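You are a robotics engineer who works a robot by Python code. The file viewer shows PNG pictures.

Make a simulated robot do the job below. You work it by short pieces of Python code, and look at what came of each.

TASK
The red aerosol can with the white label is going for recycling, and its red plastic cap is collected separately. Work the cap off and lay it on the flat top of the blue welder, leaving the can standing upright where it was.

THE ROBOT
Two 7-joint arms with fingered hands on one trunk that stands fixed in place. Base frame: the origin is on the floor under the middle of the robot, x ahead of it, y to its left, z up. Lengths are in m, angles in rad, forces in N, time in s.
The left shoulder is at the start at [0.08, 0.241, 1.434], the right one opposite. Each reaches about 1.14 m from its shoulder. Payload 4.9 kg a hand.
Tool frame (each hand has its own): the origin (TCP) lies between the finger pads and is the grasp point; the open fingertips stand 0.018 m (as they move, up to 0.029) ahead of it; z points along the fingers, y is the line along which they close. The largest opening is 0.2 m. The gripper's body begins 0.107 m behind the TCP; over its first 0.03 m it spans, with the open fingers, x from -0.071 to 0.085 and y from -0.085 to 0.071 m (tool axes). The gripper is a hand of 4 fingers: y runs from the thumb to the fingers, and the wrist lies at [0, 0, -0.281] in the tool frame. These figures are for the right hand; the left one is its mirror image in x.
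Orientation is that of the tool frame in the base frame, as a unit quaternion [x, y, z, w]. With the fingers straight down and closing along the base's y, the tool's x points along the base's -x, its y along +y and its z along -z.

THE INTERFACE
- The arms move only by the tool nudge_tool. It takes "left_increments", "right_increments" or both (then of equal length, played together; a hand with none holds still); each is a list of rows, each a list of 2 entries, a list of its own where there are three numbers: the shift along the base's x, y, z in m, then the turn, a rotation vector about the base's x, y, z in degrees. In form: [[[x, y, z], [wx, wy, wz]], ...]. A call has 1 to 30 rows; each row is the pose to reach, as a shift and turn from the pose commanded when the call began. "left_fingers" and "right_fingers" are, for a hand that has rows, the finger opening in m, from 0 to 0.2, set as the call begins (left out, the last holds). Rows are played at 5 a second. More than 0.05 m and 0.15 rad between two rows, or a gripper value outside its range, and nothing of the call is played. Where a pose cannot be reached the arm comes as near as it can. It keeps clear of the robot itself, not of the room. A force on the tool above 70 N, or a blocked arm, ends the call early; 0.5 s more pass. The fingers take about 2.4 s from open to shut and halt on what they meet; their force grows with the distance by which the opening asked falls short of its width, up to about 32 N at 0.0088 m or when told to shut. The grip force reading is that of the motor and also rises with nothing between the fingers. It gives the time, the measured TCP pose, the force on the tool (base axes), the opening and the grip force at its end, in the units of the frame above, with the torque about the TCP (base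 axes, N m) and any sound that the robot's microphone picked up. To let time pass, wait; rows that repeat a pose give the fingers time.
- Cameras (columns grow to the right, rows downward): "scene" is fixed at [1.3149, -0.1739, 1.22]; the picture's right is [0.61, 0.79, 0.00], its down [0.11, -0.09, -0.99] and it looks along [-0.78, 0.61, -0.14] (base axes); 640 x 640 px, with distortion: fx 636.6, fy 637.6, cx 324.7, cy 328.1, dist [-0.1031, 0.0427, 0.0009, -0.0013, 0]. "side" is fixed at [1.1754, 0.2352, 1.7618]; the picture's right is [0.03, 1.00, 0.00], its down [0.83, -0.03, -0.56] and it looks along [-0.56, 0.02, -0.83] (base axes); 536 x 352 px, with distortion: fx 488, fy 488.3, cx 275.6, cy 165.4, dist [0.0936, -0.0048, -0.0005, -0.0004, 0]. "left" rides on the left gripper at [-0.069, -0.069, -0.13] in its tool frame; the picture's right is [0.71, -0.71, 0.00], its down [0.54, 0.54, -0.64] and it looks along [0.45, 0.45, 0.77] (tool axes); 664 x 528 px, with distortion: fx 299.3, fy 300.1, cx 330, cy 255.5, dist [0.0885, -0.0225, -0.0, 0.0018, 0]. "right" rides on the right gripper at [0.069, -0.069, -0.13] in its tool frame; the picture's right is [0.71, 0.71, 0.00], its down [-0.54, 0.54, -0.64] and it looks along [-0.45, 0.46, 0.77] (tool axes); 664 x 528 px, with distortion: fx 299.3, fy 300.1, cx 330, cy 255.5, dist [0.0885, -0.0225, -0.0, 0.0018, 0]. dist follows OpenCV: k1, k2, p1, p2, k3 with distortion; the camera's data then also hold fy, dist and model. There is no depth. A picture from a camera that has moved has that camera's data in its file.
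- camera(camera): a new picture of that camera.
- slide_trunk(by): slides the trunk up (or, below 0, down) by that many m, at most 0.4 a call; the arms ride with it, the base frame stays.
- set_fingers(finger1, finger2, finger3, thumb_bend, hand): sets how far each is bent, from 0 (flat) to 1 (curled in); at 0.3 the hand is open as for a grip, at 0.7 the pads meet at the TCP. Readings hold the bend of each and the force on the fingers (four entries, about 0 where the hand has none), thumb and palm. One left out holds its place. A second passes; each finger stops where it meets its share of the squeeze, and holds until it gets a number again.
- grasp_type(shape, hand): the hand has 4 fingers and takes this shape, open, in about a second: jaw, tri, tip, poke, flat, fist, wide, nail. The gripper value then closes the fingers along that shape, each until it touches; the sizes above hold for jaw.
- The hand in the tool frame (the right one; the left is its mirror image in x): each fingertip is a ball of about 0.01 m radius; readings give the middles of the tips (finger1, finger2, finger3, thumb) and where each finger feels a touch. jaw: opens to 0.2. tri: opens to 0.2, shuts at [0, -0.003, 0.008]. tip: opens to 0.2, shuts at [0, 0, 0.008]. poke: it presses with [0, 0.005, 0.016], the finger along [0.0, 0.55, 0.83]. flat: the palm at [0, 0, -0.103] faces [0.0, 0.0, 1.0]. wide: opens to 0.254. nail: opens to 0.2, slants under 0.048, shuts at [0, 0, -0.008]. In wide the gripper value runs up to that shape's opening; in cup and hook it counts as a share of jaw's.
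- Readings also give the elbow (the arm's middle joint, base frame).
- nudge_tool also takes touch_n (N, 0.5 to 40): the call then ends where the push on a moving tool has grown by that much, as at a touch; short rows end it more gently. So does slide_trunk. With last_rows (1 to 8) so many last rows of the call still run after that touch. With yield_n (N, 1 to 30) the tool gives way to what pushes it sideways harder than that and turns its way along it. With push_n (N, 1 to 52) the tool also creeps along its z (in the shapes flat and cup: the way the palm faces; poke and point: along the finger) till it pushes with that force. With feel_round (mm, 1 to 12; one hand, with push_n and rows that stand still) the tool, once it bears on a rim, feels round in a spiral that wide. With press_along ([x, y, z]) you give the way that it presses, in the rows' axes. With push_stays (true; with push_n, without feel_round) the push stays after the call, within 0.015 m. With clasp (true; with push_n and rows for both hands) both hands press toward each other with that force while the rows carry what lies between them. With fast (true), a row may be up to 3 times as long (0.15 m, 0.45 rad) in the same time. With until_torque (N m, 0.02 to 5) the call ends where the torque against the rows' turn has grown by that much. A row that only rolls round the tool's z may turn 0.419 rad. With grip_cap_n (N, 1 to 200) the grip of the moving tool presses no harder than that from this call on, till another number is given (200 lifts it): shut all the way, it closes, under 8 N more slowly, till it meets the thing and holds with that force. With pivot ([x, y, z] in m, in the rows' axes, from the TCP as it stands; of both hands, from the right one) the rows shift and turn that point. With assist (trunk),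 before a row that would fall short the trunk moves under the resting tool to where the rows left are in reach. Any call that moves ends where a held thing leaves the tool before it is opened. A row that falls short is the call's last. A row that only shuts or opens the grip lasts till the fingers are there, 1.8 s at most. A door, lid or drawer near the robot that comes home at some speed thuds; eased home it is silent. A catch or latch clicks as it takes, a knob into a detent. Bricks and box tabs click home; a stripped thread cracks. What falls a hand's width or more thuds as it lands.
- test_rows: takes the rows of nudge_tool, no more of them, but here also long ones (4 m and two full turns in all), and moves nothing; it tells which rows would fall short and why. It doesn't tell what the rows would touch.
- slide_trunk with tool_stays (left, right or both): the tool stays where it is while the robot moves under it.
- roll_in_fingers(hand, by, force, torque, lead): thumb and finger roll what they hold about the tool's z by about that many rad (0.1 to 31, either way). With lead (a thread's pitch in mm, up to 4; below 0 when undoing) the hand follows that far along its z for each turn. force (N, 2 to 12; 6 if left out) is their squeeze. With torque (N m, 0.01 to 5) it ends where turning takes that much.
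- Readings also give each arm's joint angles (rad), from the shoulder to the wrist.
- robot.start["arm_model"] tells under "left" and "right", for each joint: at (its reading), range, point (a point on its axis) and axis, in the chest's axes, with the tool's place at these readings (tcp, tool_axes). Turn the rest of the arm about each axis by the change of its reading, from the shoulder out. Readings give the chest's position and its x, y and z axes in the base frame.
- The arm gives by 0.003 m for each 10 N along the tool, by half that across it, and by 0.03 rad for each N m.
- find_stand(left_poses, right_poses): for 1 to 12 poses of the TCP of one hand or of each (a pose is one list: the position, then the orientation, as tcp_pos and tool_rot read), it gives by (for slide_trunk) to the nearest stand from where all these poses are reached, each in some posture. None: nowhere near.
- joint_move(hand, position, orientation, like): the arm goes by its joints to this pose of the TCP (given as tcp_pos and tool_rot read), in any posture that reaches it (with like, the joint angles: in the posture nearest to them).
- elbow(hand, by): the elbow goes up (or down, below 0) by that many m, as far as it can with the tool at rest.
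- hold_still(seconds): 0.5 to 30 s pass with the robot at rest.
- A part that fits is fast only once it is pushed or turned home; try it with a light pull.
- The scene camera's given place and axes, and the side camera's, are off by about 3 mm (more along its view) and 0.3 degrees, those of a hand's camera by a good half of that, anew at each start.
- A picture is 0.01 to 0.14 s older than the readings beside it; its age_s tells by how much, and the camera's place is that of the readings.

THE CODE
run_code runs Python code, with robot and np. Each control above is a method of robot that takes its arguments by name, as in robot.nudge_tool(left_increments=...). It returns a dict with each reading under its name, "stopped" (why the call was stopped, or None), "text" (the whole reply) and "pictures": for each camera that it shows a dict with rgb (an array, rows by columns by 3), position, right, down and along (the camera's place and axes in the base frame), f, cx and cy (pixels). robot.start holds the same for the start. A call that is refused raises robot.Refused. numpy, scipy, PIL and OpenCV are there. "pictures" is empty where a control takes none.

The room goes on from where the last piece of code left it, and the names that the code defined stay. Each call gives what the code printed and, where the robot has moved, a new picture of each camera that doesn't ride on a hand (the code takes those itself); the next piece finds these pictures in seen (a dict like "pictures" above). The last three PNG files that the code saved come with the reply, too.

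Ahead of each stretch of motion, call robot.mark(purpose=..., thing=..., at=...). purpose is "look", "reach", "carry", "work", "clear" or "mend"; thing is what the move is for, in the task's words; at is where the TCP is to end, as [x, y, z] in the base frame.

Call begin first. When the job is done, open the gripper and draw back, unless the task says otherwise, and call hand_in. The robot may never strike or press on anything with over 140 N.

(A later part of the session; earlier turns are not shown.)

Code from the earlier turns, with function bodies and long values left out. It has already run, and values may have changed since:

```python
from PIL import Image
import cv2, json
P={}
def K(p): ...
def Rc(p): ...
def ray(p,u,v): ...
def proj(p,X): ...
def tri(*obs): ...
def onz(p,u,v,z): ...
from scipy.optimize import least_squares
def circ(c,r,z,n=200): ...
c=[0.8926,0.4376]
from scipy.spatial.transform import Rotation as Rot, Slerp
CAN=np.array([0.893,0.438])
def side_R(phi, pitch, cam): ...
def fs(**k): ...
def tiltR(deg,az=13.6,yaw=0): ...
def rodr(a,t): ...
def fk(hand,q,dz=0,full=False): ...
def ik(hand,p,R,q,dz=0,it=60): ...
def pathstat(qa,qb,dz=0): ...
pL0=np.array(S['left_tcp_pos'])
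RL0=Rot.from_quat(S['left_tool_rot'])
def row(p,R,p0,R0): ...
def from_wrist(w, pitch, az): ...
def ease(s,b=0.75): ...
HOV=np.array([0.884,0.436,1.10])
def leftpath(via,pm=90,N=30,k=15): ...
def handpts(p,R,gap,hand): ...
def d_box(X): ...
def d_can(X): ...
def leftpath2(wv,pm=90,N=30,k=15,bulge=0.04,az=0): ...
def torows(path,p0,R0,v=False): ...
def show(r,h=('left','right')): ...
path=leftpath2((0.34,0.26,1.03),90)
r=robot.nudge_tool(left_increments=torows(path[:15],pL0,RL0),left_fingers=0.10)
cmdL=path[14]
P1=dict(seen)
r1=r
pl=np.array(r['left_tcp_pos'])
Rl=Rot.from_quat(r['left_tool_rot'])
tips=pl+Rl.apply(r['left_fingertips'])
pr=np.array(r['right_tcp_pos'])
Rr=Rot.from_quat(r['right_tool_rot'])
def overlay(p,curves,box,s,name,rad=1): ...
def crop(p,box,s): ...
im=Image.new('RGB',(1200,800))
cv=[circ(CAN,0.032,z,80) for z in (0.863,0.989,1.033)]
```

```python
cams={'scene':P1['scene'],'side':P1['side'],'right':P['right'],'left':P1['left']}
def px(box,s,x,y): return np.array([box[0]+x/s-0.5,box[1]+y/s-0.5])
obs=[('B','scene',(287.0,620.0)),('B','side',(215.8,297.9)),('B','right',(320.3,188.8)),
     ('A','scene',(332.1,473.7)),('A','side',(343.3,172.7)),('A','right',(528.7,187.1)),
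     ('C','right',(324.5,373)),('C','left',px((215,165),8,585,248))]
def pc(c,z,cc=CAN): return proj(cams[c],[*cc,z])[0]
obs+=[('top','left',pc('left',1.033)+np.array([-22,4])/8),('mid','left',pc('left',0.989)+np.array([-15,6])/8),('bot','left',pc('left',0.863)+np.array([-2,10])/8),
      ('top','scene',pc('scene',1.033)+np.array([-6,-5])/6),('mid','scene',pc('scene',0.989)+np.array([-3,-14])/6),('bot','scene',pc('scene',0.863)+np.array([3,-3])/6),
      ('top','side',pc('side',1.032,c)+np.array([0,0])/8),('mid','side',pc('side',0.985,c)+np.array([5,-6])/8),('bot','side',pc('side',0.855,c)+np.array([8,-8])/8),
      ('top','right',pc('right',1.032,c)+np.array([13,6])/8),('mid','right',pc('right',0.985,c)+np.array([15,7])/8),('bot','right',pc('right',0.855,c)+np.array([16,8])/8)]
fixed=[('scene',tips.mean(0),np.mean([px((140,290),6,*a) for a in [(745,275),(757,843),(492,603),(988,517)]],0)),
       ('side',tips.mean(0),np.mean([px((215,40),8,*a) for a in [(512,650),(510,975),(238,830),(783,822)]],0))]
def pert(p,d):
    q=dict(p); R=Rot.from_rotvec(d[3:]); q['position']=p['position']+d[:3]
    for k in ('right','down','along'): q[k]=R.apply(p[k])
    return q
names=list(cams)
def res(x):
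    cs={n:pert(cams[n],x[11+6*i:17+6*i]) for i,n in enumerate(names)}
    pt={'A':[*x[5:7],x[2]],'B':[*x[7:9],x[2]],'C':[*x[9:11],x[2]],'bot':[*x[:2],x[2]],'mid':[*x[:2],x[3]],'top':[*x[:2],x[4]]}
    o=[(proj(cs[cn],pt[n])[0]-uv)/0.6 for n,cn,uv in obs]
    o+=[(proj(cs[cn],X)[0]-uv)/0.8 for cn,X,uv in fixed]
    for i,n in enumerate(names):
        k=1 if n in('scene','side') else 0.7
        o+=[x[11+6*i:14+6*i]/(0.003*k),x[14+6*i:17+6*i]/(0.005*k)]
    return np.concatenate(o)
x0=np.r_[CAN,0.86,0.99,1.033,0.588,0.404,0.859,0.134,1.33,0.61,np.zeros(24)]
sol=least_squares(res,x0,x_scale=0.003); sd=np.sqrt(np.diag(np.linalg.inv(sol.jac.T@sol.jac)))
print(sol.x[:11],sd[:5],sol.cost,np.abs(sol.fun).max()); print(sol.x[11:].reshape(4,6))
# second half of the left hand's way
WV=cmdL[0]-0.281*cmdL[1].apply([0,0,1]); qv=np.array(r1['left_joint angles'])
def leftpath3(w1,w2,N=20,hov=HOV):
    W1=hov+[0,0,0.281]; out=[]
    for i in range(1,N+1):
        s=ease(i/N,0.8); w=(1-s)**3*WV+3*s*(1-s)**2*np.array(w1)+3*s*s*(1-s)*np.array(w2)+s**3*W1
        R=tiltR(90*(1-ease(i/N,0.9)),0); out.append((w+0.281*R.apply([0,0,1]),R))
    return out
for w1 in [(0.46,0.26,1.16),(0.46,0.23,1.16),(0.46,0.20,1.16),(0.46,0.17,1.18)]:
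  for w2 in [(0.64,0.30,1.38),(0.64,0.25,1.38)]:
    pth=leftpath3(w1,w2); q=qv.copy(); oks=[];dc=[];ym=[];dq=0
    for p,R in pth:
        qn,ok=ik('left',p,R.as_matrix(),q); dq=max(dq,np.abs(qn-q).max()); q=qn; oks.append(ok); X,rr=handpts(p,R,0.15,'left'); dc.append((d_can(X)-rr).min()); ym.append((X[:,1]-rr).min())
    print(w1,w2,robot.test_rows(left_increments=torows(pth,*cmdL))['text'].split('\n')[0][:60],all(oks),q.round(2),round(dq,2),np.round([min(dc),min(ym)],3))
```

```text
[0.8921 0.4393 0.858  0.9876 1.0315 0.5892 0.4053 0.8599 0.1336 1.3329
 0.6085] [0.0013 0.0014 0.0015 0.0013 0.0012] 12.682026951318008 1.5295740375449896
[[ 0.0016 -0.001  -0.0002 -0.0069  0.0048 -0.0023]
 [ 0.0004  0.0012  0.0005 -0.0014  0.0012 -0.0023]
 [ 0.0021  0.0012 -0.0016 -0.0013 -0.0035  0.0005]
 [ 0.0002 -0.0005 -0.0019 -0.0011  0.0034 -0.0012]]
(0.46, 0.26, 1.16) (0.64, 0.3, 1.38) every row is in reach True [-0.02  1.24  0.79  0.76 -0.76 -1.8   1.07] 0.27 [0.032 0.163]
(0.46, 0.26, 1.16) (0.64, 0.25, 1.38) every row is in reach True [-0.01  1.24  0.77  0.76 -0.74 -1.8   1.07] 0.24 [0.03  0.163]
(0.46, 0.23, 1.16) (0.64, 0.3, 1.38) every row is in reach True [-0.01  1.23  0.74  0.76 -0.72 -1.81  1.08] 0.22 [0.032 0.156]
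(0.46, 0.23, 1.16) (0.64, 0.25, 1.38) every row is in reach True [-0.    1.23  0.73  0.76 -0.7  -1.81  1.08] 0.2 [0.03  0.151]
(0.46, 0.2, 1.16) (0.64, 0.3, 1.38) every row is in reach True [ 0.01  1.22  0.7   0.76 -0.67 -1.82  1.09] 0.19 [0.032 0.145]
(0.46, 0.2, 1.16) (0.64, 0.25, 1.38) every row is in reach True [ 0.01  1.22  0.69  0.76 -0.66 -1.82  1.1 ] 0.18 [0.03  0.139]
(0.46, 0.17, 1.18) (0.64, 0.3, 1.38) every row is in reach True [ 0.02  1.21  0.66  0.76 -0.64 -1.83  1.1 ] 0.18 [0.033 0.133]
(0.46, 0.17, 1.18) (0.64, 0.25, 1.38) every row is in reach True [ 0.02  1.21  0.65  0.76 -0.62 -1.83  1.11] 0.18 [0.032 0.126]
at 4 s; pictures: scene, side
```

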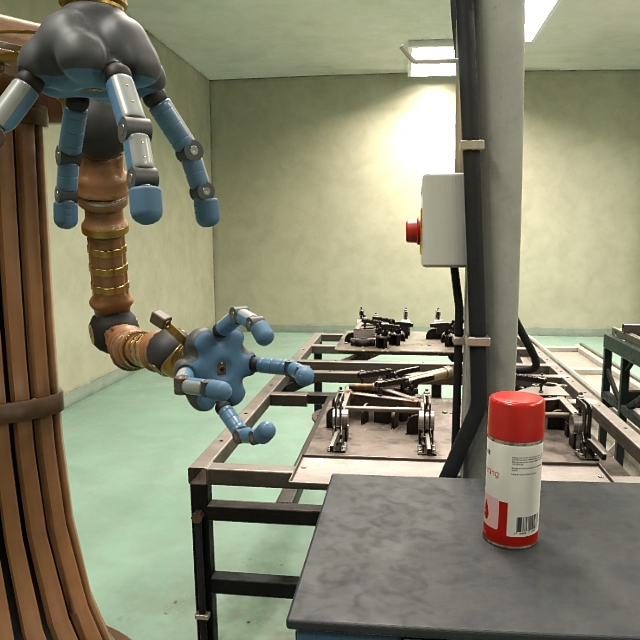

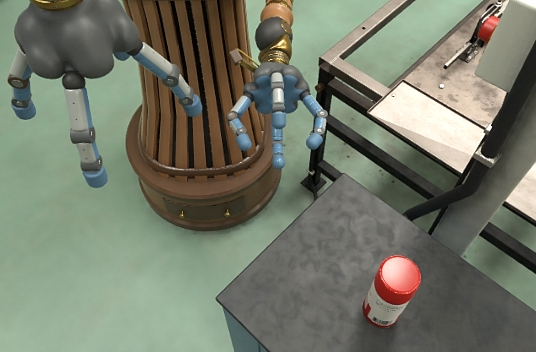

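```python
CAN=np.array([0.892,0.439]); ZT=0.858
def handpts(p,R,gap,hand):
    t=gap/2+0.013; kn=np.interp(gap,[0.06,0.1,0.2],[0.079,0.087,0.100]); dj=np.interp(gap,[0.06,0.1,0.2],[0.058,0.074,0.111]); sx=-1 if hand=='left' else 1
    prof=np.array([[0.056,-0.10,0.013],[kn,-0.055,0.0156],[dj,-0.021,0.014],[t,0.006,0.013]]); pf=[prof[0]]
    for a,b in zip(prof[:-1],prof[1:]):
        for f in (1/3,2/3): m=a+(b-a)*f; m[2]=0.012; pf.append(m)
        pf.append(b)
    L=[[d[0]*a[0],d[1]*a[0],a[1],a[2]] for d in ([1,0],[0,1],[-1,0],[0,-1]) for a in pf]
    L+=[[0.042*np.cos(a),0.042*np.sin(a),-0.125,0.025] for a in np.arange(8)*np.pi/4]
    L+=[[0.072*sx,-0.072,-0.14,0.022],[0,0,-0.15,0.05],[0,0,-0.21,0.05],[0,0,-0.281,0.055]]
    L=np.array(L); return p+R.apply(L[:,:3]),L[:,3]
def hh(A,B): return (np.linalg.norm(A[0][:,None]-B[0][None],axis=2)-A[1][:,None]-B[1][None]).min()
YAW=-48; HOV=np.array([0.886,0.438,1.09])
def leftpath3(w1,w2,N=20,hov=HOV):
    W1=hov+[0,0,0.281]; out=[]
    for i in range(1,N+1):
        s=ease(i/N,0.8); w=(1-s)**3*WV+3*s*(1-s)**2*np.array(w1)+3*s*s*(1-s)*np.array(w2)+s**3*W1
        e=ease(i/N,0.8); R=tiltR(90*(1-e),0,YAW*e); out.append((w+0.281*R.apply([0,0,1]),R))
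    return out
HR=handpts(pr,Rr,0.2,'right')
for w1,w2 in [((0.46,0.26,1.16),(0.64,0.33,1.38)),((0.46,0.26,1.14),(0.64,0.36,1.38)),((0.48,0.27,1.14),(0.64,0.38,1.39))]:
    pth=leftpath3(w1,w2); q=qv.copy(); oks=[];dc=[];dh=[];db=[];dq=0
    for p,R in pth:
        qn,ok=ik('left',p,R.as_matrix(),q); dq=max(dq,np.abs(qn-q).max()); q=qn; oks.append(ok); H=handpts(p,R,0.1,'left'); dc.append((d_can(H[0])-H[1]).min()); dh.append(hh(H,HR)); db.append((d_box(H[0])-H[1]).min())
    print(robot.test_rows(left_increments=torows(pth,*cmdL,True))['text'].split('\n')[0][:60],all(oks),q.round(2),round(dq,2),np.round([min(dc),min(dh),min(db)],3))
# the two grips together
PHI=42; a_=np.array([np.cos(np.radians(PHI)),np.sin(np.radians(PHI)),0])
for pitch in (10,13,16):
  for cam in ('left','right'):
    R=side_R(PHI,pitch,cam); 
    for zc in (0.926,0.93):
        H=handpts(np.array([*CAN,zc])-0.005*a_,R,0.099,'right'); Ho=handpts(np.array([*CAN,zc])-0.005*a_,R,0.12,'right')
        print(pitch,cam,zc,'table shut/open',np.round([(H[0][:,2]-H[1]).min()-ZT,(Ho[0][:,2]-Ho[1]).min()-ZT],4),'hands',[round(hh(H,handpts(np.array([*CAN,1.025]),tiltR(0,0,YAW),g,'left')),4) for g in (0.1,0.064)])
```

```text
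max step 0.0228 0.1242
every row is in reach True [ 0.02  1.21  0.68  0.73 -0.65 -1.8   0.27] 0.53 [0.038 0.067 0.135]
max step 0.0237 0.1242
every row is in reach False [-1.87 -1.15  1.83  1.23  1.24 -1.68  1.15] 0.5 [0.036 0.081 0.129]
max step 0.0233 0.1242
every row is in reach False [-1.87 -1.15  1.83  1.23  1.24 -1.68  1.15] 0.51 [0.038 0.087 0.125]
10 left 0.926 table shut/open [ 0.0015 -0.0004] hands [np.float64(0.016), np.float64(0.0152)]
10 left 0.93 table shut/open [0.0055 0.0036] hands [np.float64(0.0125), np.float64(0.0116)]
10 right 0.926 table shut/open [ 0.0015 -0.0004] hands [np.float64(0.016), np.float64(0.0152)]
10 right 0.93 table shut/open [0.0055 0.0036] hands [np.float64(0.0125), np.float64(0.0116)]
13 left 0.926 table shut/open [0.005  0.0026] hands [np.float64(0.0145), np.float64(0.0136)]
13 left 0.93 table shut/open [0.009  0.0066] hands [np.float64(0.0109), np.float64(0.01)]
13 right 0.926 table shut/open [0.005  0.0026] hands [np.float64(0.0145), np.float64(0.0136)]
13 right 0.93 table shut/open [0.009  0.0066] hands [np.float64(0.0109), np.float64(0.01)]
16 left 0.926 table shut/open [0.0086 0.0037] hands [np.float64(0.0132), np.float64(0.0124)]
16 left 0.93 table shut/open [0.0126 0.0077] hands [np.float64(0.0096), np.float64(0.0086)]
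16 right 0.926 table shut/open [0.0086 0.0037] hands [np.float64(0.0132), np.float64(0.0124)]
16 right 0.93 table shut/open [0.0126 0.0077] hands [np.float64(0.0096), np.float64(0.0086)]
at 4 s; pictures: scene, side
```

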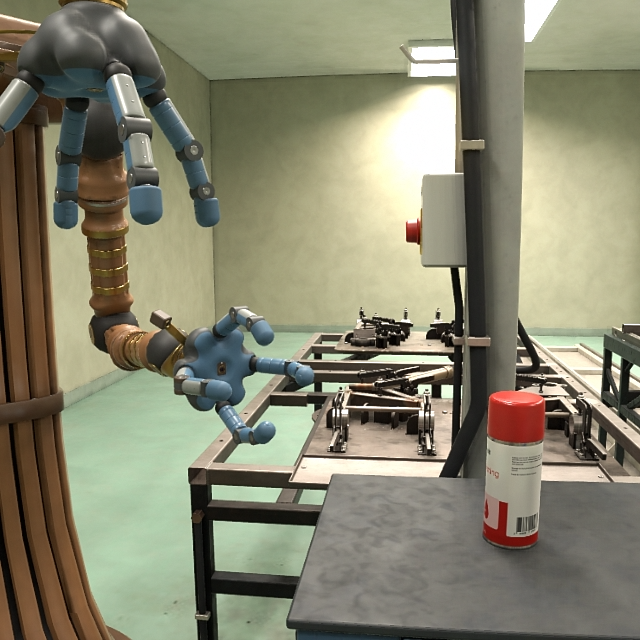

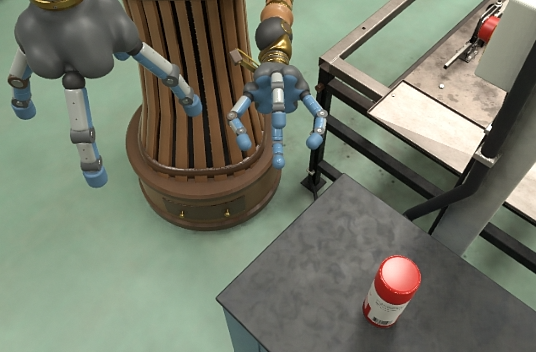

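```python
pth=leftpath3((0.46,0.225,1.16),(0.64,0.31,1.38)); q=qv.copy(); oks=[];dh=[];dc=[];dq=0
for p,R in pth:
    qn,ok=ik('left',p,R.as_matrix(),q); dq=max(dq,np.abs(qn-q).max()); q=qn; oks.append(ok); H=handpts(p,R,0.1,'left'); dh.append(hh(H,HR)); dc.append((d_can(H[0])-H[1]).min())
rows=torows(pth,*cmdL,True); tx=robot.test_rows(left_increments=rows)['text']
print(tx,all(oks),dq,min(dh),min(dc))
assert tx.startswith('every') and all(oks) and min(dh)>0.04 and min(dc)>0.025
robot.mark(purpose='reach',thing='red plastic cap',at=[float(v) for v in HOV])
r=robot.nudge_tool(left_increments=rows); cmdL=pth[-1]
show(r)
```

```text
max step 0.0245 0.1242
every row is in reach
left fingertips at the last pose, as now bent (base frame): [[0.925, 0.393, 1.083], [0.929, 0.477, 1.083], [0.844, 0.482, 1.083], [0.84, 0.397, 1.082]] True 0.35844209712459985 0.05114781576557352 0.03785729658573851
stopped None t 9.1
left {'tcp_pos': [0.884, 0.4379, 1.0903], 'tool_rot': [0.406, 0.914, 0.003, 0.002], 'contact_force': [-0.5, -0.1, -0.1], 'wrist_torque': [0.01, 0.01, -0.01], 'finger_gap': 0.1008, 'finger_force': 0.0, 'finger forces': [0.0, 0.0, 0.1, 0.0, 0.0, 0.0], 'joint angles': [0.003, 1.173, 0.642, 0.836, -0.613, -1.85, 0.248], 'elbow': [0.5058, 0.2672, 1.2897]}
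right {'tcp_pos': [0.7216, 0.0244, 1.2484], 'tool_rot': [0.0, 1.0, -0.001, 0.0], 'contact_force': [-0.3, 0.3, -0.4], 'wrist_torque': [-0.01, 0.03, -0.02], 'finger_gap': 0.2, 'finger_force': 0.1, 'finger forces': [0.0, 0.0, 0.1, 0.0, 0.1, 0.0], 'joint angles': [0.222, 1.37, -1.087, 1.475, 1.295, -2.019, -0.431], 'elbow': [0.5194, -0.3032, 1.3634]}
chest [0.0091, 0.0012, 1.433]
at 9 s; pictures: scene, side
```

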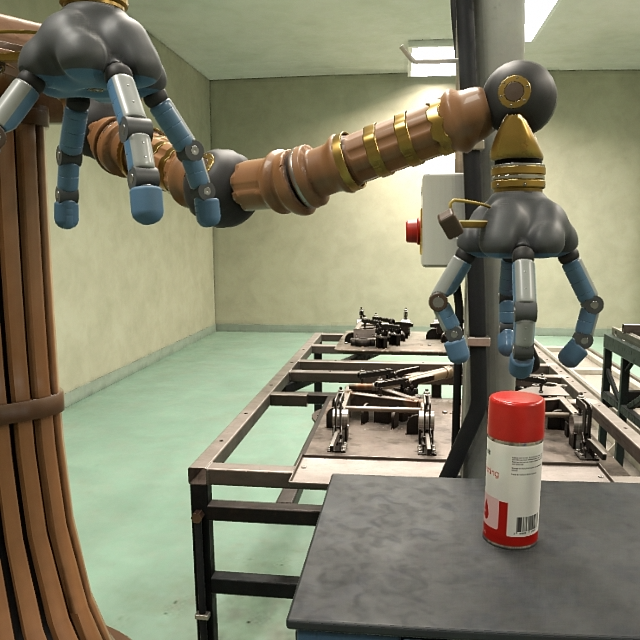

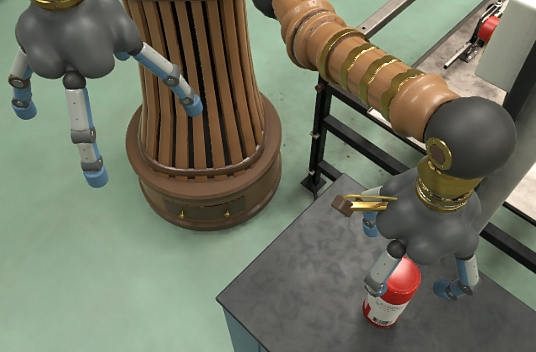

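```python
r2=r; P2=dict(seen); P2['left']=robot.camera(camera='left')['pictures']['left']
overlay(P2['left'],[circ(CAN,0.032,z,60) for z in (0.858,0.988,1.0315)],(200,150,460,400),4,'a.png')
qL=np.array(r2['left_joint angles']); qR=np.array(r2['right_joint angles'])
PITCH=15; ZC=0.931
def rightpath(p0,R0,cam,N=24,back=0.075):
    R1=side_R(PHI,PITCH,cam); z=R1.apply([0,0,1]); G=np.array([*CAN,ZC])-0.005*a_; pre=G-back*z
    sl=Slerp([0,1],Rot.concatenate([R0,R1])); out=[]
    c1=p0+(pre-p0)*0.3+np.array([-0.01,0,0.0]); c2=pre-0.11*z
    for i in range(1,N+1):
        s=ease(i/N,0.85); p=(1-s)**3*p0+3*s*(1-s)**2*c1+3*s*s*(1-s)*c2+s**3*pre
        out.append((p,sl(ease(min(1,i/(N-3)),0.85))))
    return out,G,R1
for by in (-0.15,-0.18,-0.2):
    q=qL.copy()
    for d in np.linspace(0,by,10): q,ok=ik('left',HOV,cmdL[1].as_matrix(),q,d)
    print(by,'left',ok,q.round(2),fk('left',q,by)[0][3])
    for cam in ('left','right'):
        pth,G,R1=rightpath(pr+[0,0,by],Rr,cam); q=qR.copy(); dq=0; tot=0
        for p,R in pth+[(G,R1)]:
            qn,ok=ik('right',p,R.as_matrix(),q,by); dq=max(dq,np.abs(qn-q).max()); tot+=np.abs(qn-q).sum(); q=qn
        print('   ',cam,ok,q.round(2),round(dq,2),round(tot,2),fk('right',q,by)[0][3])
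```

```text
-0.15 left True [ 0.05  1.39  0.6   0.71 -0.65 -1.98  0.27] [0.5237 0.2853 1.2383]
    left True [-0.48  0.92 -0.59  0.73  0.01 -0.29  1.25] 0.46 8.01 [ 0.4038 -0.0466  1.0424]
    right True [-0.31  1.19 -1.55  0.74 -0.23 -0.33 -0.74] 0.46 6.5 [ 0.4636 -0.075   1.1213]
-0.18 left True [ 0.06  1.44  0.6   0.68 -0.66 -2.    0.28] [0.5251 0.2895 1.2302]
    left True [-0.45  0.93 -0.62  0.81  0.05 -0.36  1.24] 0.43 7.72 [ 0.4102 -0.0547  1.0147]
    right True [-0.27  1.23 -1.57  0.81 -0.12 -0.37 -0.82] 0.43 6.12 [ 0.4749 -0.0869  1.1074]
-0.2 left True [ 0.06  1.47  0.6   0.65 -0.66 -2.01  0.29] [0.5253 0.293  1.226 ]
    left True [-0.43  0.94 -0.64  0.86  0.07 -0.4   1.23] 0.41 7.56 [ 0.4146 -0.0587  0.9977]
    right True [-0.25  1.26 -1.58  0.86 -0.05 -0.4  -0.87] 0.41 5.92 [ 0.4811 -0.0934  1.0981]
at 9 s; pictures: a.png
```

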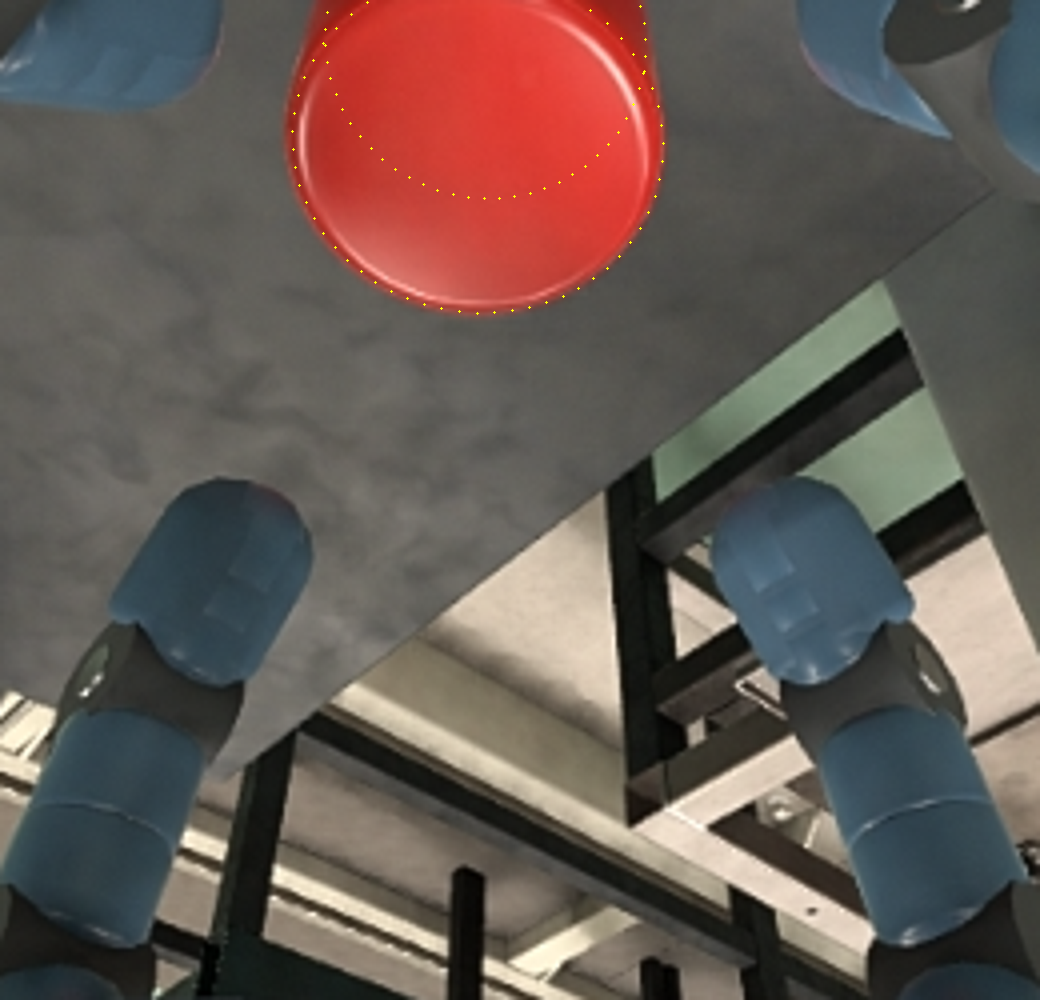

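```python
robot.mark(purpose='reach',thing='red aerosol can',at=[float(v) for v in np.array([*CAN,ZC])-0.005*a_])
r=robot.slide_trunk(by=-0.15,tool_stays='left'); show(r); r3=r
pr=np.array(r['right_tcp_pos']); Rr=Rot.from_quat(r['right_tool_rot'])
pth,G,R1=rightpath(pr,Rr,'right',N=22)
HL=handpts(np.array(r['left_tcp_pos']),Rot.from_quat(r['left_tool_rot']),0.1,'left')
for i,(p,R) in enumerate(pth):
    H=handpts(p,R,max(0.12,0.2-0.015*i),'right'); print(i,p,np.round([(H[0][:,2]-H[1]).min()-ZT,(d_can(H[0])-H[1]).min(),hh(H,HL)],3))
print(robot.test_rows(right_increments=torows(pth,pr,Rr,True)+[row(G,R1,pr,Rr)])['text'])
```

```text
stopped None t 12.0
left {'tcp_pos': [0.8844, 0.4374, 1.0901], 'tool_rot': [0.406, 0.914, 0.001, 0.002], 'contact_force': [0.0, 1.0, -0.5], 'wrist_torque': [0.05, -0.03, 0.03], 'finger_gap': 0.1008, 'finger_force': 0.0, 'finger forces': [0.0, 0.0, 0.0, 0.0, 0.0, 0.1], 'joint angles': [0.019, 1.361, 0.613, 0.806, -0.672, -2.011, 0.236], 'elbow': [0.523, 0.2733, 1.2307]}
right {'tcp_pos': [0.7203, 0.0252, 1.0981], 'tool_rot': [0.0, 1.0, -0.001, 0.0], 'contact_force': [-0.1, 1.1, -0.2], 'wrist_torque': [0.03, -0.02, 0.0], 'finger_gap': 0.2, 'finger_force': 0.0, 'finger forces': [0.0, 0.1, 0.1, 0.1, 0.0, 0.1], 'joint angles': [0.22, 1.367, -1.087, 1.475, 1.29, -2.018, -0.433], 'elbow': [0.52, -0.3025, 1.214]}
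chest [0.0079, 0.001, 1.2852]
0 [0.7212 0.0291 1.0965] [0.217 0.302 0.231]
1 [0.7227 0.0363 1.0936] [0.21  0.303 0.231]
2 [0.7248 0.0468 1.0893] [0.201 0.301 0.229]
3 [0.7273 0.0603 1.0838] [0.19  0.296 0.224]
4 [0.7303 0.0768 1.077 ] [0.179 0.289 0.217]
5 [0.7336 0.0962 1.0691] [0.167 0.28  0.205]
6 [0.7373 0.118  1.0602] [0.153 0.265 0.187]
7 [0.7414 0.1419 1.0504] [0.138 0.237 0.17 ]
8 [0.746  0.1674 1.04  ] [0.122 0.209 0.15 ]
9 [0.7511 0.1937 1.0292] [0.108 0.182 0.127]
10 [0.7569 0.2203 1.0183] [0.094 0.156 0.106]
11 [0.7633 0.2463 1.0076] [0.081 0.133 0.088]
12 [0.7704 0.2713 0.9975] [0.07  0.113 0.071]
13 [0.7782 0.2945 0.988 ] [0.061 0.096 0.059]
14 [0.7865 0.3155 0.9794] [0.053 0.083 0.055]
15 [0.7952 0.3339 0.9719] [0.047 0.072 0.055]
16 [0.804  0.3495 0.9656] [0.042 0.063 0.058]
17 [0.8125 0.3623 0.9604] [0.037 0.055 0.062]
18 [0.8202 0.3723 0.9564] [0.034 0.047 0.064]
19 [0.8268 0.3797 0.9534] [0.031 0.04  0.064]
20 [0.8317 0.3846 0.9514] [0.029 0.035 0.064]
21 [0.8344 0.3872 0.9504] [0.028 0.032 0.064]
max step 0.0293 0.1435
every row is in reach
right fingertips at the last pose, as now bent (base frame): [[0.93, 0.368, 0.855], [0.827, 0.483, 0.855], [0.856, 0.51, 1.004], [0.96, 0.395, 1.005]]
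at 12 s; pictures: scene, side
```

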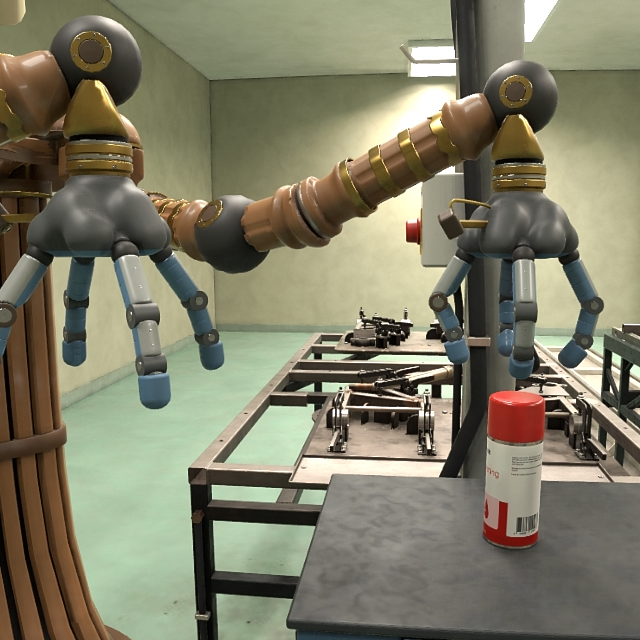

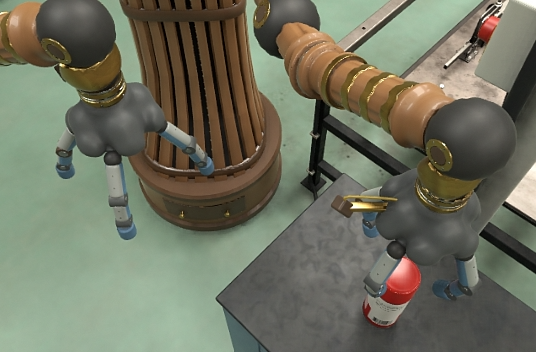

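```python
robot.mark(purpose='reach',thing='red aerosol can',at=[float(v) for v in G])
r=robot.nudge_tool(right_increments=torows(pth,pr,Rr),right_fingers=0.12); cmdR=pth[-1]; show(r); r4=r
print(cmdR[0],cmdR[1].as_quat(),r['right_fingertips'])
Rm=Rot.from_quat(r['right_tool_rot']); pm=np.array(r['right_tcp_pos'])
print('err',pm-cmdR[0],(Rm*cmdR[1].inv()).as_rotvec()); print(pm+Rm.apply(r['right_fingertips']))
P3={c:robot.camera(camera=c)['pictures'][c] for c in ('scene','right','left')}
overlay(P3['scene'],[pm+Rm.apply(r['right_fingertips'])],(260,330,600,590),3,'a.png',2)
overlay(P3['right'],[circ(CAN,0.032,z,60) for z in (0.858,0.988,1.0315)],(0,0,664,528),1.5,'b.png')
```

```text
stopped None t 17.3
left {'tcp_pos': [0.8838, 0.437, 1.0905], 'tool_rot': [0.406, 0.914, 0.001, 0.002], 'contact_force': [0.4, 0.0, 0.0], 'wrist_torque': [-0.01, 0.0, 0.01], 'finger_gap': 0.1008, 'finger_force': 0.1, 'finger forces': [0.0, 0.1, 0.0, 0.0, 0.1, 0.0], 'joint angles': [0.021, 1.365, 0.611, 0.805, -0.672, -2.012, 0.237], 'elbow': [0.5253, 0.2712, 1.229]}
right {'tcp_pos': [0.8321, 0.3856, 0.9505], 'tool_rot': [-0.546, 0.577, -0.015, 0.607], 'contact_force': [-0.6, -0.8, 0.6], 'wrist_torque': [-0.01, -0.02, 0.02], 'finger_gap': 0.1198, 'finger_force': 0.0, 'finger forces': [0.0, 0.0, 0.0, 0.0, 0.0, 0.1], 'joint angles': [-0.054, 1.255, -1.731, 1.243, -0.155, -0.602, -0.724], 'elbow': [0.4985, -0.1774, 1.1368]}
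chest [0.0072, 0.0012, 1.2833]
[0.8344 0.3872 0.9504] [-0.5461  0.5755 -0.0159  0.6086] [[0.0699, 0.0, 0.0081], [0.0, 0.0696, 0.008], [-0.0699, 0.0004, 0.0084], [-0.0003, -0.0699, 0.0076]]
err [-0.0023 -0.0016  0.0001] [-0.0004  0.0047 -0.0007]
[[0.8612 0.3455 0.9005]
 [0.7952 0.4188 0.901 ]
 [0.8146 0.4365 0.9959]
 [0.8802 0.3625 0.9963]]
at 17 s; pictures: scene, side, a.png, b.png
```

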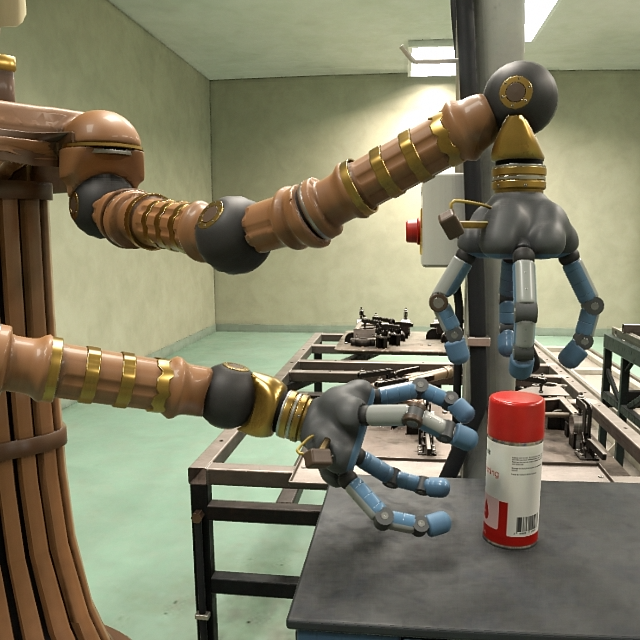

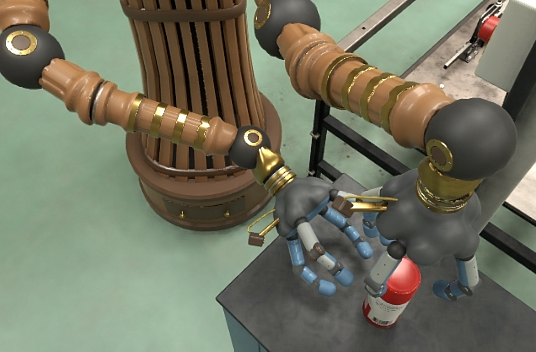

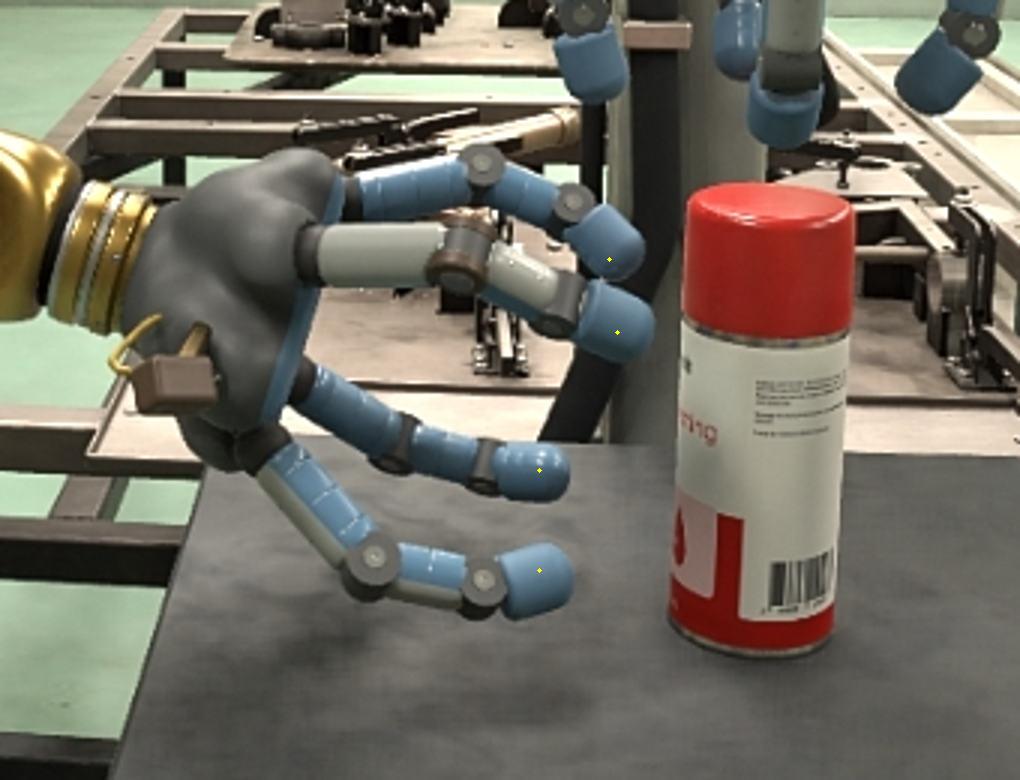

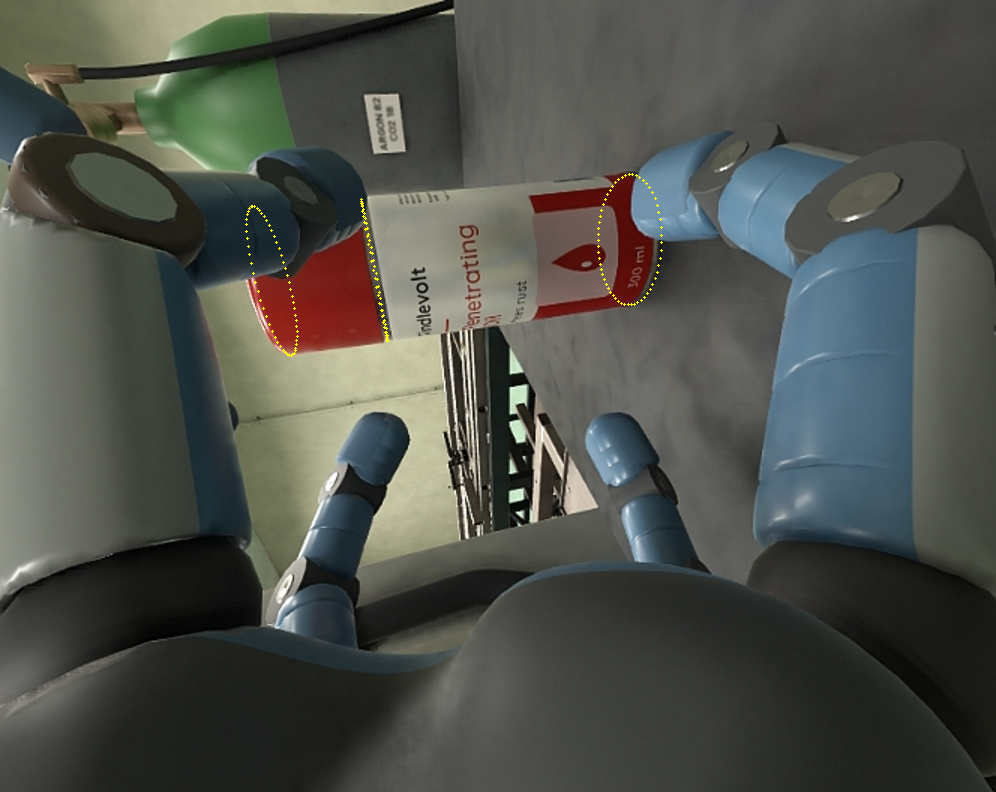

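```python
def line(c,p1,N,R1=None,b=0.85):
    p0,R0=c; R1=R0 if R1 is None else R1; sl=Slerp([0,1],Rot.concatenate([R0,R1]))
    return [(p0+(np.array(p1)-p0)*ease(i/N,b),sl(float(np.clip(ease(i/N,b),0,1)))) for i in range(1,N+1)]
Gc=G+np.array([0.0018,0.0013,0])
pth=line(cmdR,Gc,8)
robot.mark(purpose='reach',thing='red aerosol can',at=[float(v) for v in G])
r=robot.nudge_tool(right_increments=torows(pth,*cmdR,True)); cmdR=pth[-1]; show(r); r5=r
def tipsof(r,h): return np.array(r[h+'_tcp_pos'])+Rot.from_quat(r[h+'_tool_rot']).apply(r[h+'_fingertips'])
l_=np.array([-a_[1],a_[0],0])
def rel(X): X=np.atleast_2d(X)-[*CAN,0]; return np.c_[X@a_,X@l_,X[:,2]]
print(rel(tipsof(r,'right')))
def look(box=(380,330,620,590),zs=(0.858,0.988,1.0315)):
    Q={c:robot.camera(camera=c)['pictures'][c] for c in ('scene','right','left')}
    cv=[circ(CAN,0.032,z,50) for z in zs]
    overlay(Q['scene'],cv,box,4,'a.png'); overlay(Q['right'],cv,(0,0,664,528),1.5,'b.png'); overlay(Q['left'],cv,(0,0,664,528),1.5,'c.png'); return Q
Q=look()
```

```text
max step 0.0135 0.0
stopped None t 19.4
left {'tcp_pos': [0.8838, 0.4369, 1.0905], 'tool_rot': [0.406, 0.914, 0.001, 0.002], 'contact_force': [0.5, 0.3, 0.5], 'wrist_torque': [0.01, -0.02, 0.01], 'finger_gap': 0.1008, 'finger_force': 0.1, 'finger forces': [0.0, 0.1, 0.0, 0.0, 0.0, 0.0], 'joint angles': [0.019, 1.365, 0.611, 0.806, -0.672, -2.014, 0.237], 'elbow': [0.5245, 0.2745, 1.2274]}
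right {'tcp_pos': [0.8889, 0.4355, 0.9301], 'tool_rot': [-0.546, 0.577, -0.015, 0.607], 'contact_force': [0.4, -0.2, 0.0], 'wrist_torque': [-0.02, 0.03, -0.02], 'finger_gap': 0.1198, 'finger_force': 0.0, 'finger forces': [0.0, 0.0, 0.1, 0.1, 0.0, 0.0], 'joint angles': [-0.283, 1.234, -1.644, 0.792, -0.216, -0.372, -0.661], 'elbow': [0.4714, -0.0835, 1.1318]}
chest [0.0072, 0.0017, 1.2834]
[[-0.0098 -0.0498  0.8801]
 [-0.0098  0.0488  0.8806]
 [ 0.0164  0.049   0.9755]
 [ 0.0157 -0.0499  0.9759]]
at 19 s; pictures: scene, side, a.png, b.png, c.png
```

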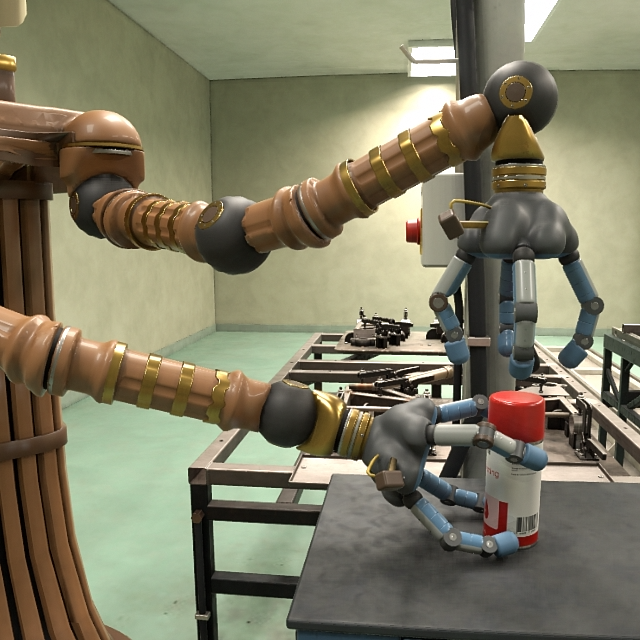

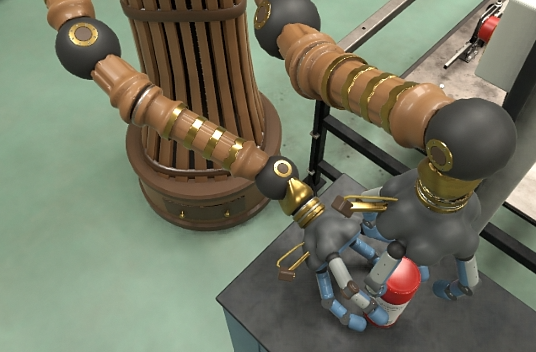

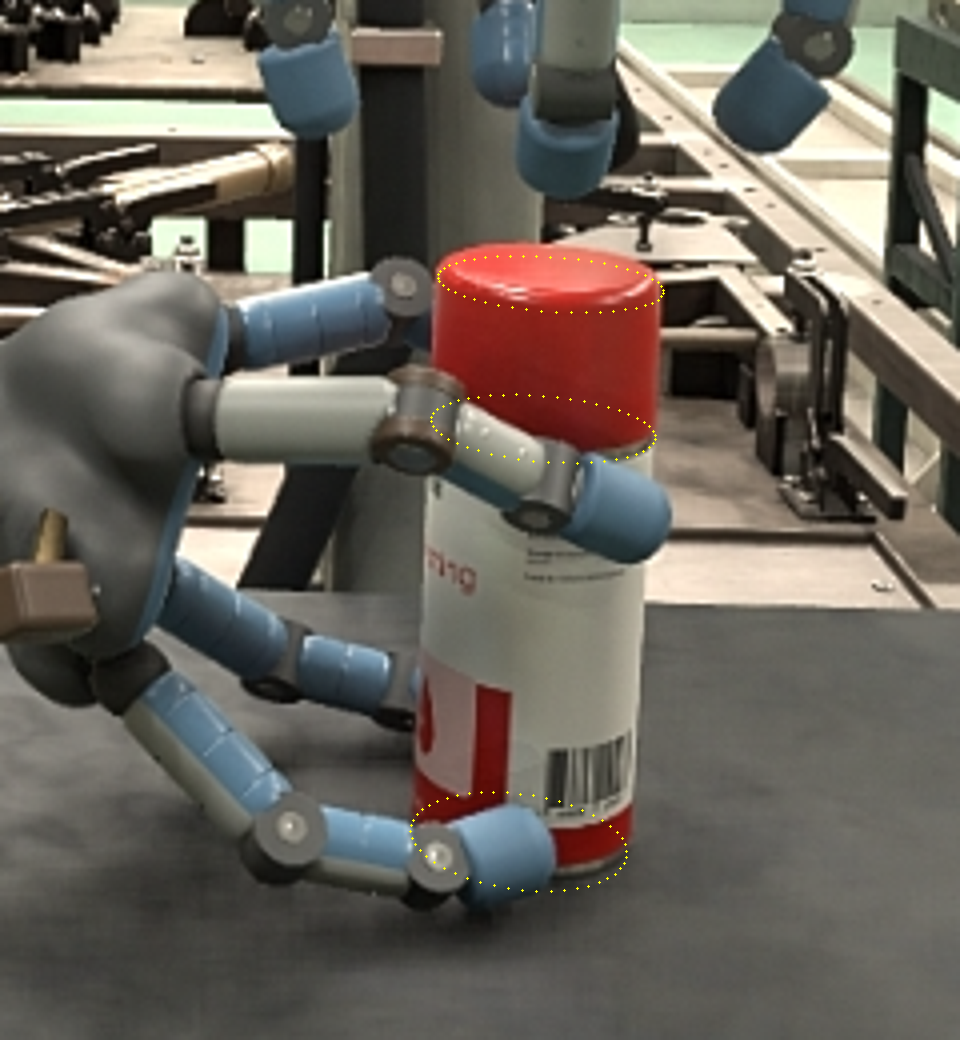

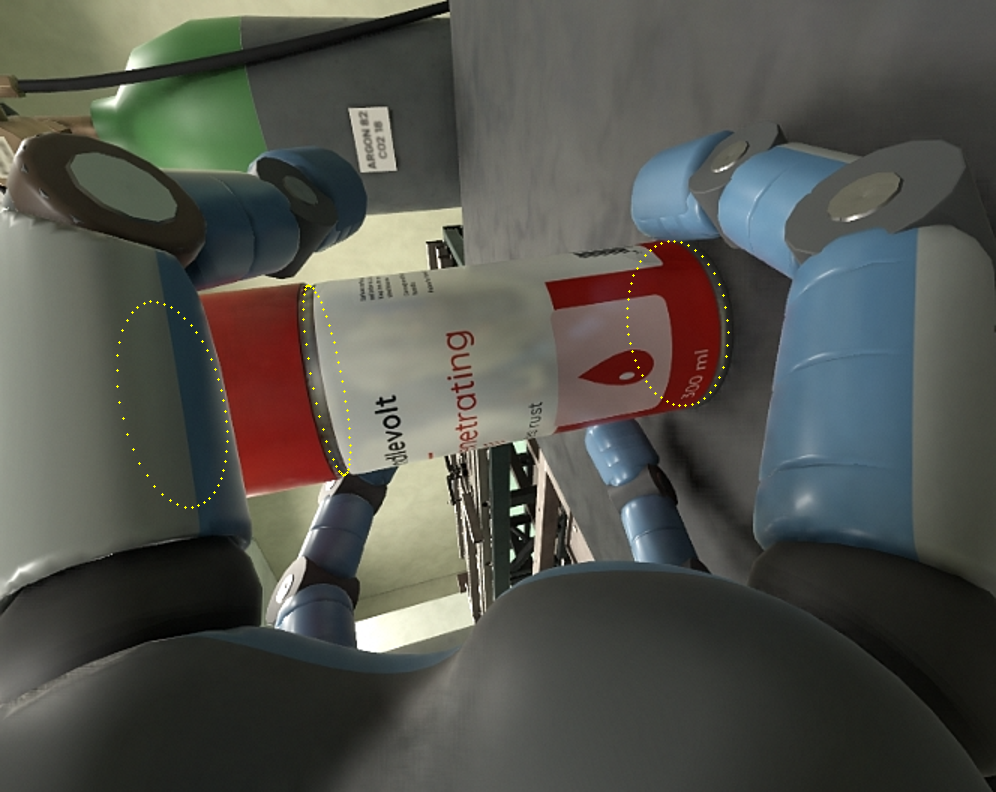

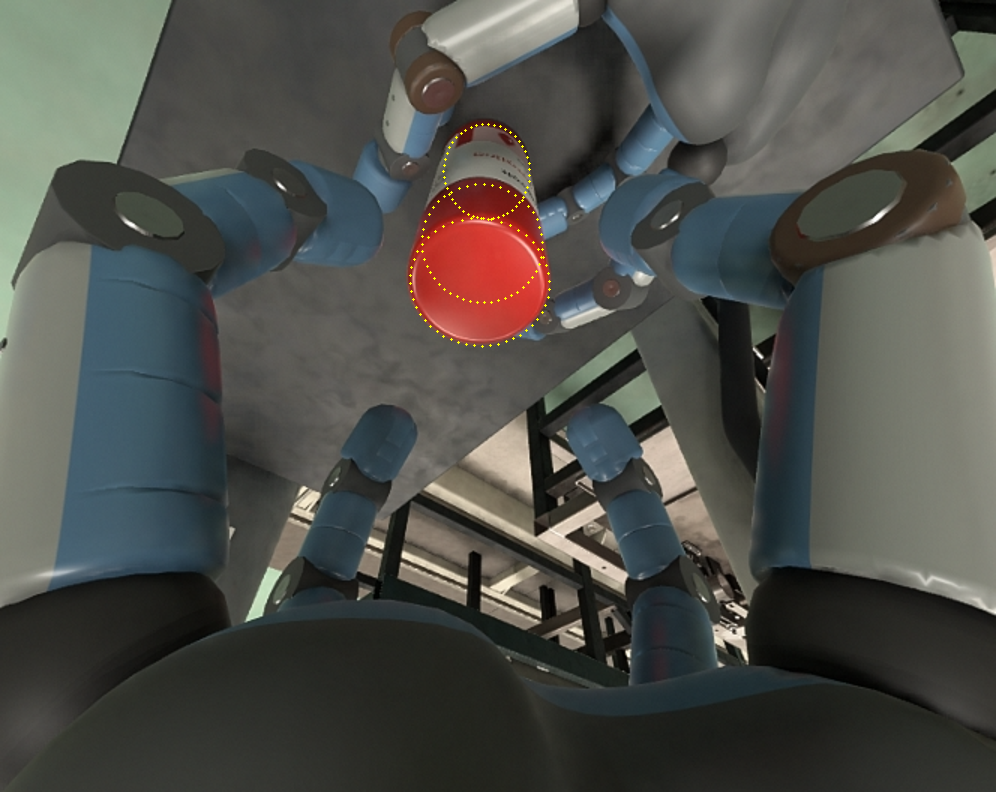

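```python
Z=[[0,0,0],[0,0,0]]
robot.mark(purpose='reach',thing='red aerosol can',at=[float(v) for v in G])
r=robot.nudge_tool(right_increments=[Z,Z],right_fingers=0.075); print(r['text']); r6=r
print(rel(tipsof(r,'right')))
Q=look()
```

```text
time: 21.2
left_tcp_pos: [0.8836, 0.4369, 1.0909]
left_tool_rot: [0.406, 0.914, 0.001, 0.002]
left_contact_force: [-0.4, 0.1, 0.1]
left_mean force: [0.02, -0.02, 0.09]
left_wrist_torque: [-0.02, 0.01, 0.01]
left_finger_gap: 0.1008
left_finger_force: 0.1
left_shape: jaw
left_bend: [0.5, 0.5, 0.5, 0.5]
left_finger forces: [0.1, 0.0, 0.0, 0.0, 0.0, 0.0]
left_fingertips: [[-0.06, 0.0002, 0.0081], [-0.0001, 0.0604, 0.0081], [0.0596, -0.0007, 0.0074], [0.0002, -0.0598, 0.0081]]
left_joint angles: [0.019, 1.365, 0.611, 0.808, -0.672, -2.014, 0.237]
left_elbow: [0.5245, 0.2745, 1.2274]
right_tcp_pos: [0.8907, 0.4356, 0.9322]
right_tool_rot: [-0.544, 0.576, -0.016, 0.609]
right_contact_force: [1.9, 1.1, 1.2]
right_mean force: [-0.05, 0.09, 0.1]
right_wrist_torque: [0.06, -0.06, 0.03]
right_finger_gap: 0.0803
right_finger_force: 18.0
right_shape: jaw
right_bend: [0.55, 0.55, 0.6, 0.55]
right_finger forces: [18.8, 18.6, 0.3, 0.0, 0.0, 0.0]
right_fingertips: [[0.0492, -0.006, 0.0062], [-0.0055, 0.0486, 0.0064], [-0.0382, -0.002, 0.0052], [-0.0003, -0.0405, 0.0044]]
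right_touch: [[0.0448, -0.0013, 0.0063], [-0.0021, 0.0444, 0.0069], -, -]
right_joint angles: [-0.284, 1.234, -1.641, 0.791, -0.222, -0.37, -0.66]
right_elbow: [0.4726, -0.0825, 1.1331]
right joints allow a turn about the tool's z of: [6.283, -3.316]
trunk travel left (down, up): [-0.302, 0.538]
chest position: [0.0071, 0.0016, 1.2835]
chest axes: [[1.0, 0.0, -0.0061], [0.0, 1.0, -0.002], [0.0061, 0.002, 1.0]]
[[-0.0052 -0.0406  0.901 ]
 [-0.0048  0.0367  0.9012]
 [ 0.0092  0.0238  0.9584]
 [ 0.0083 -0.0302  0.9589]]
at 21 s; pictures: scene, side, a.png, b.png, c.png
```

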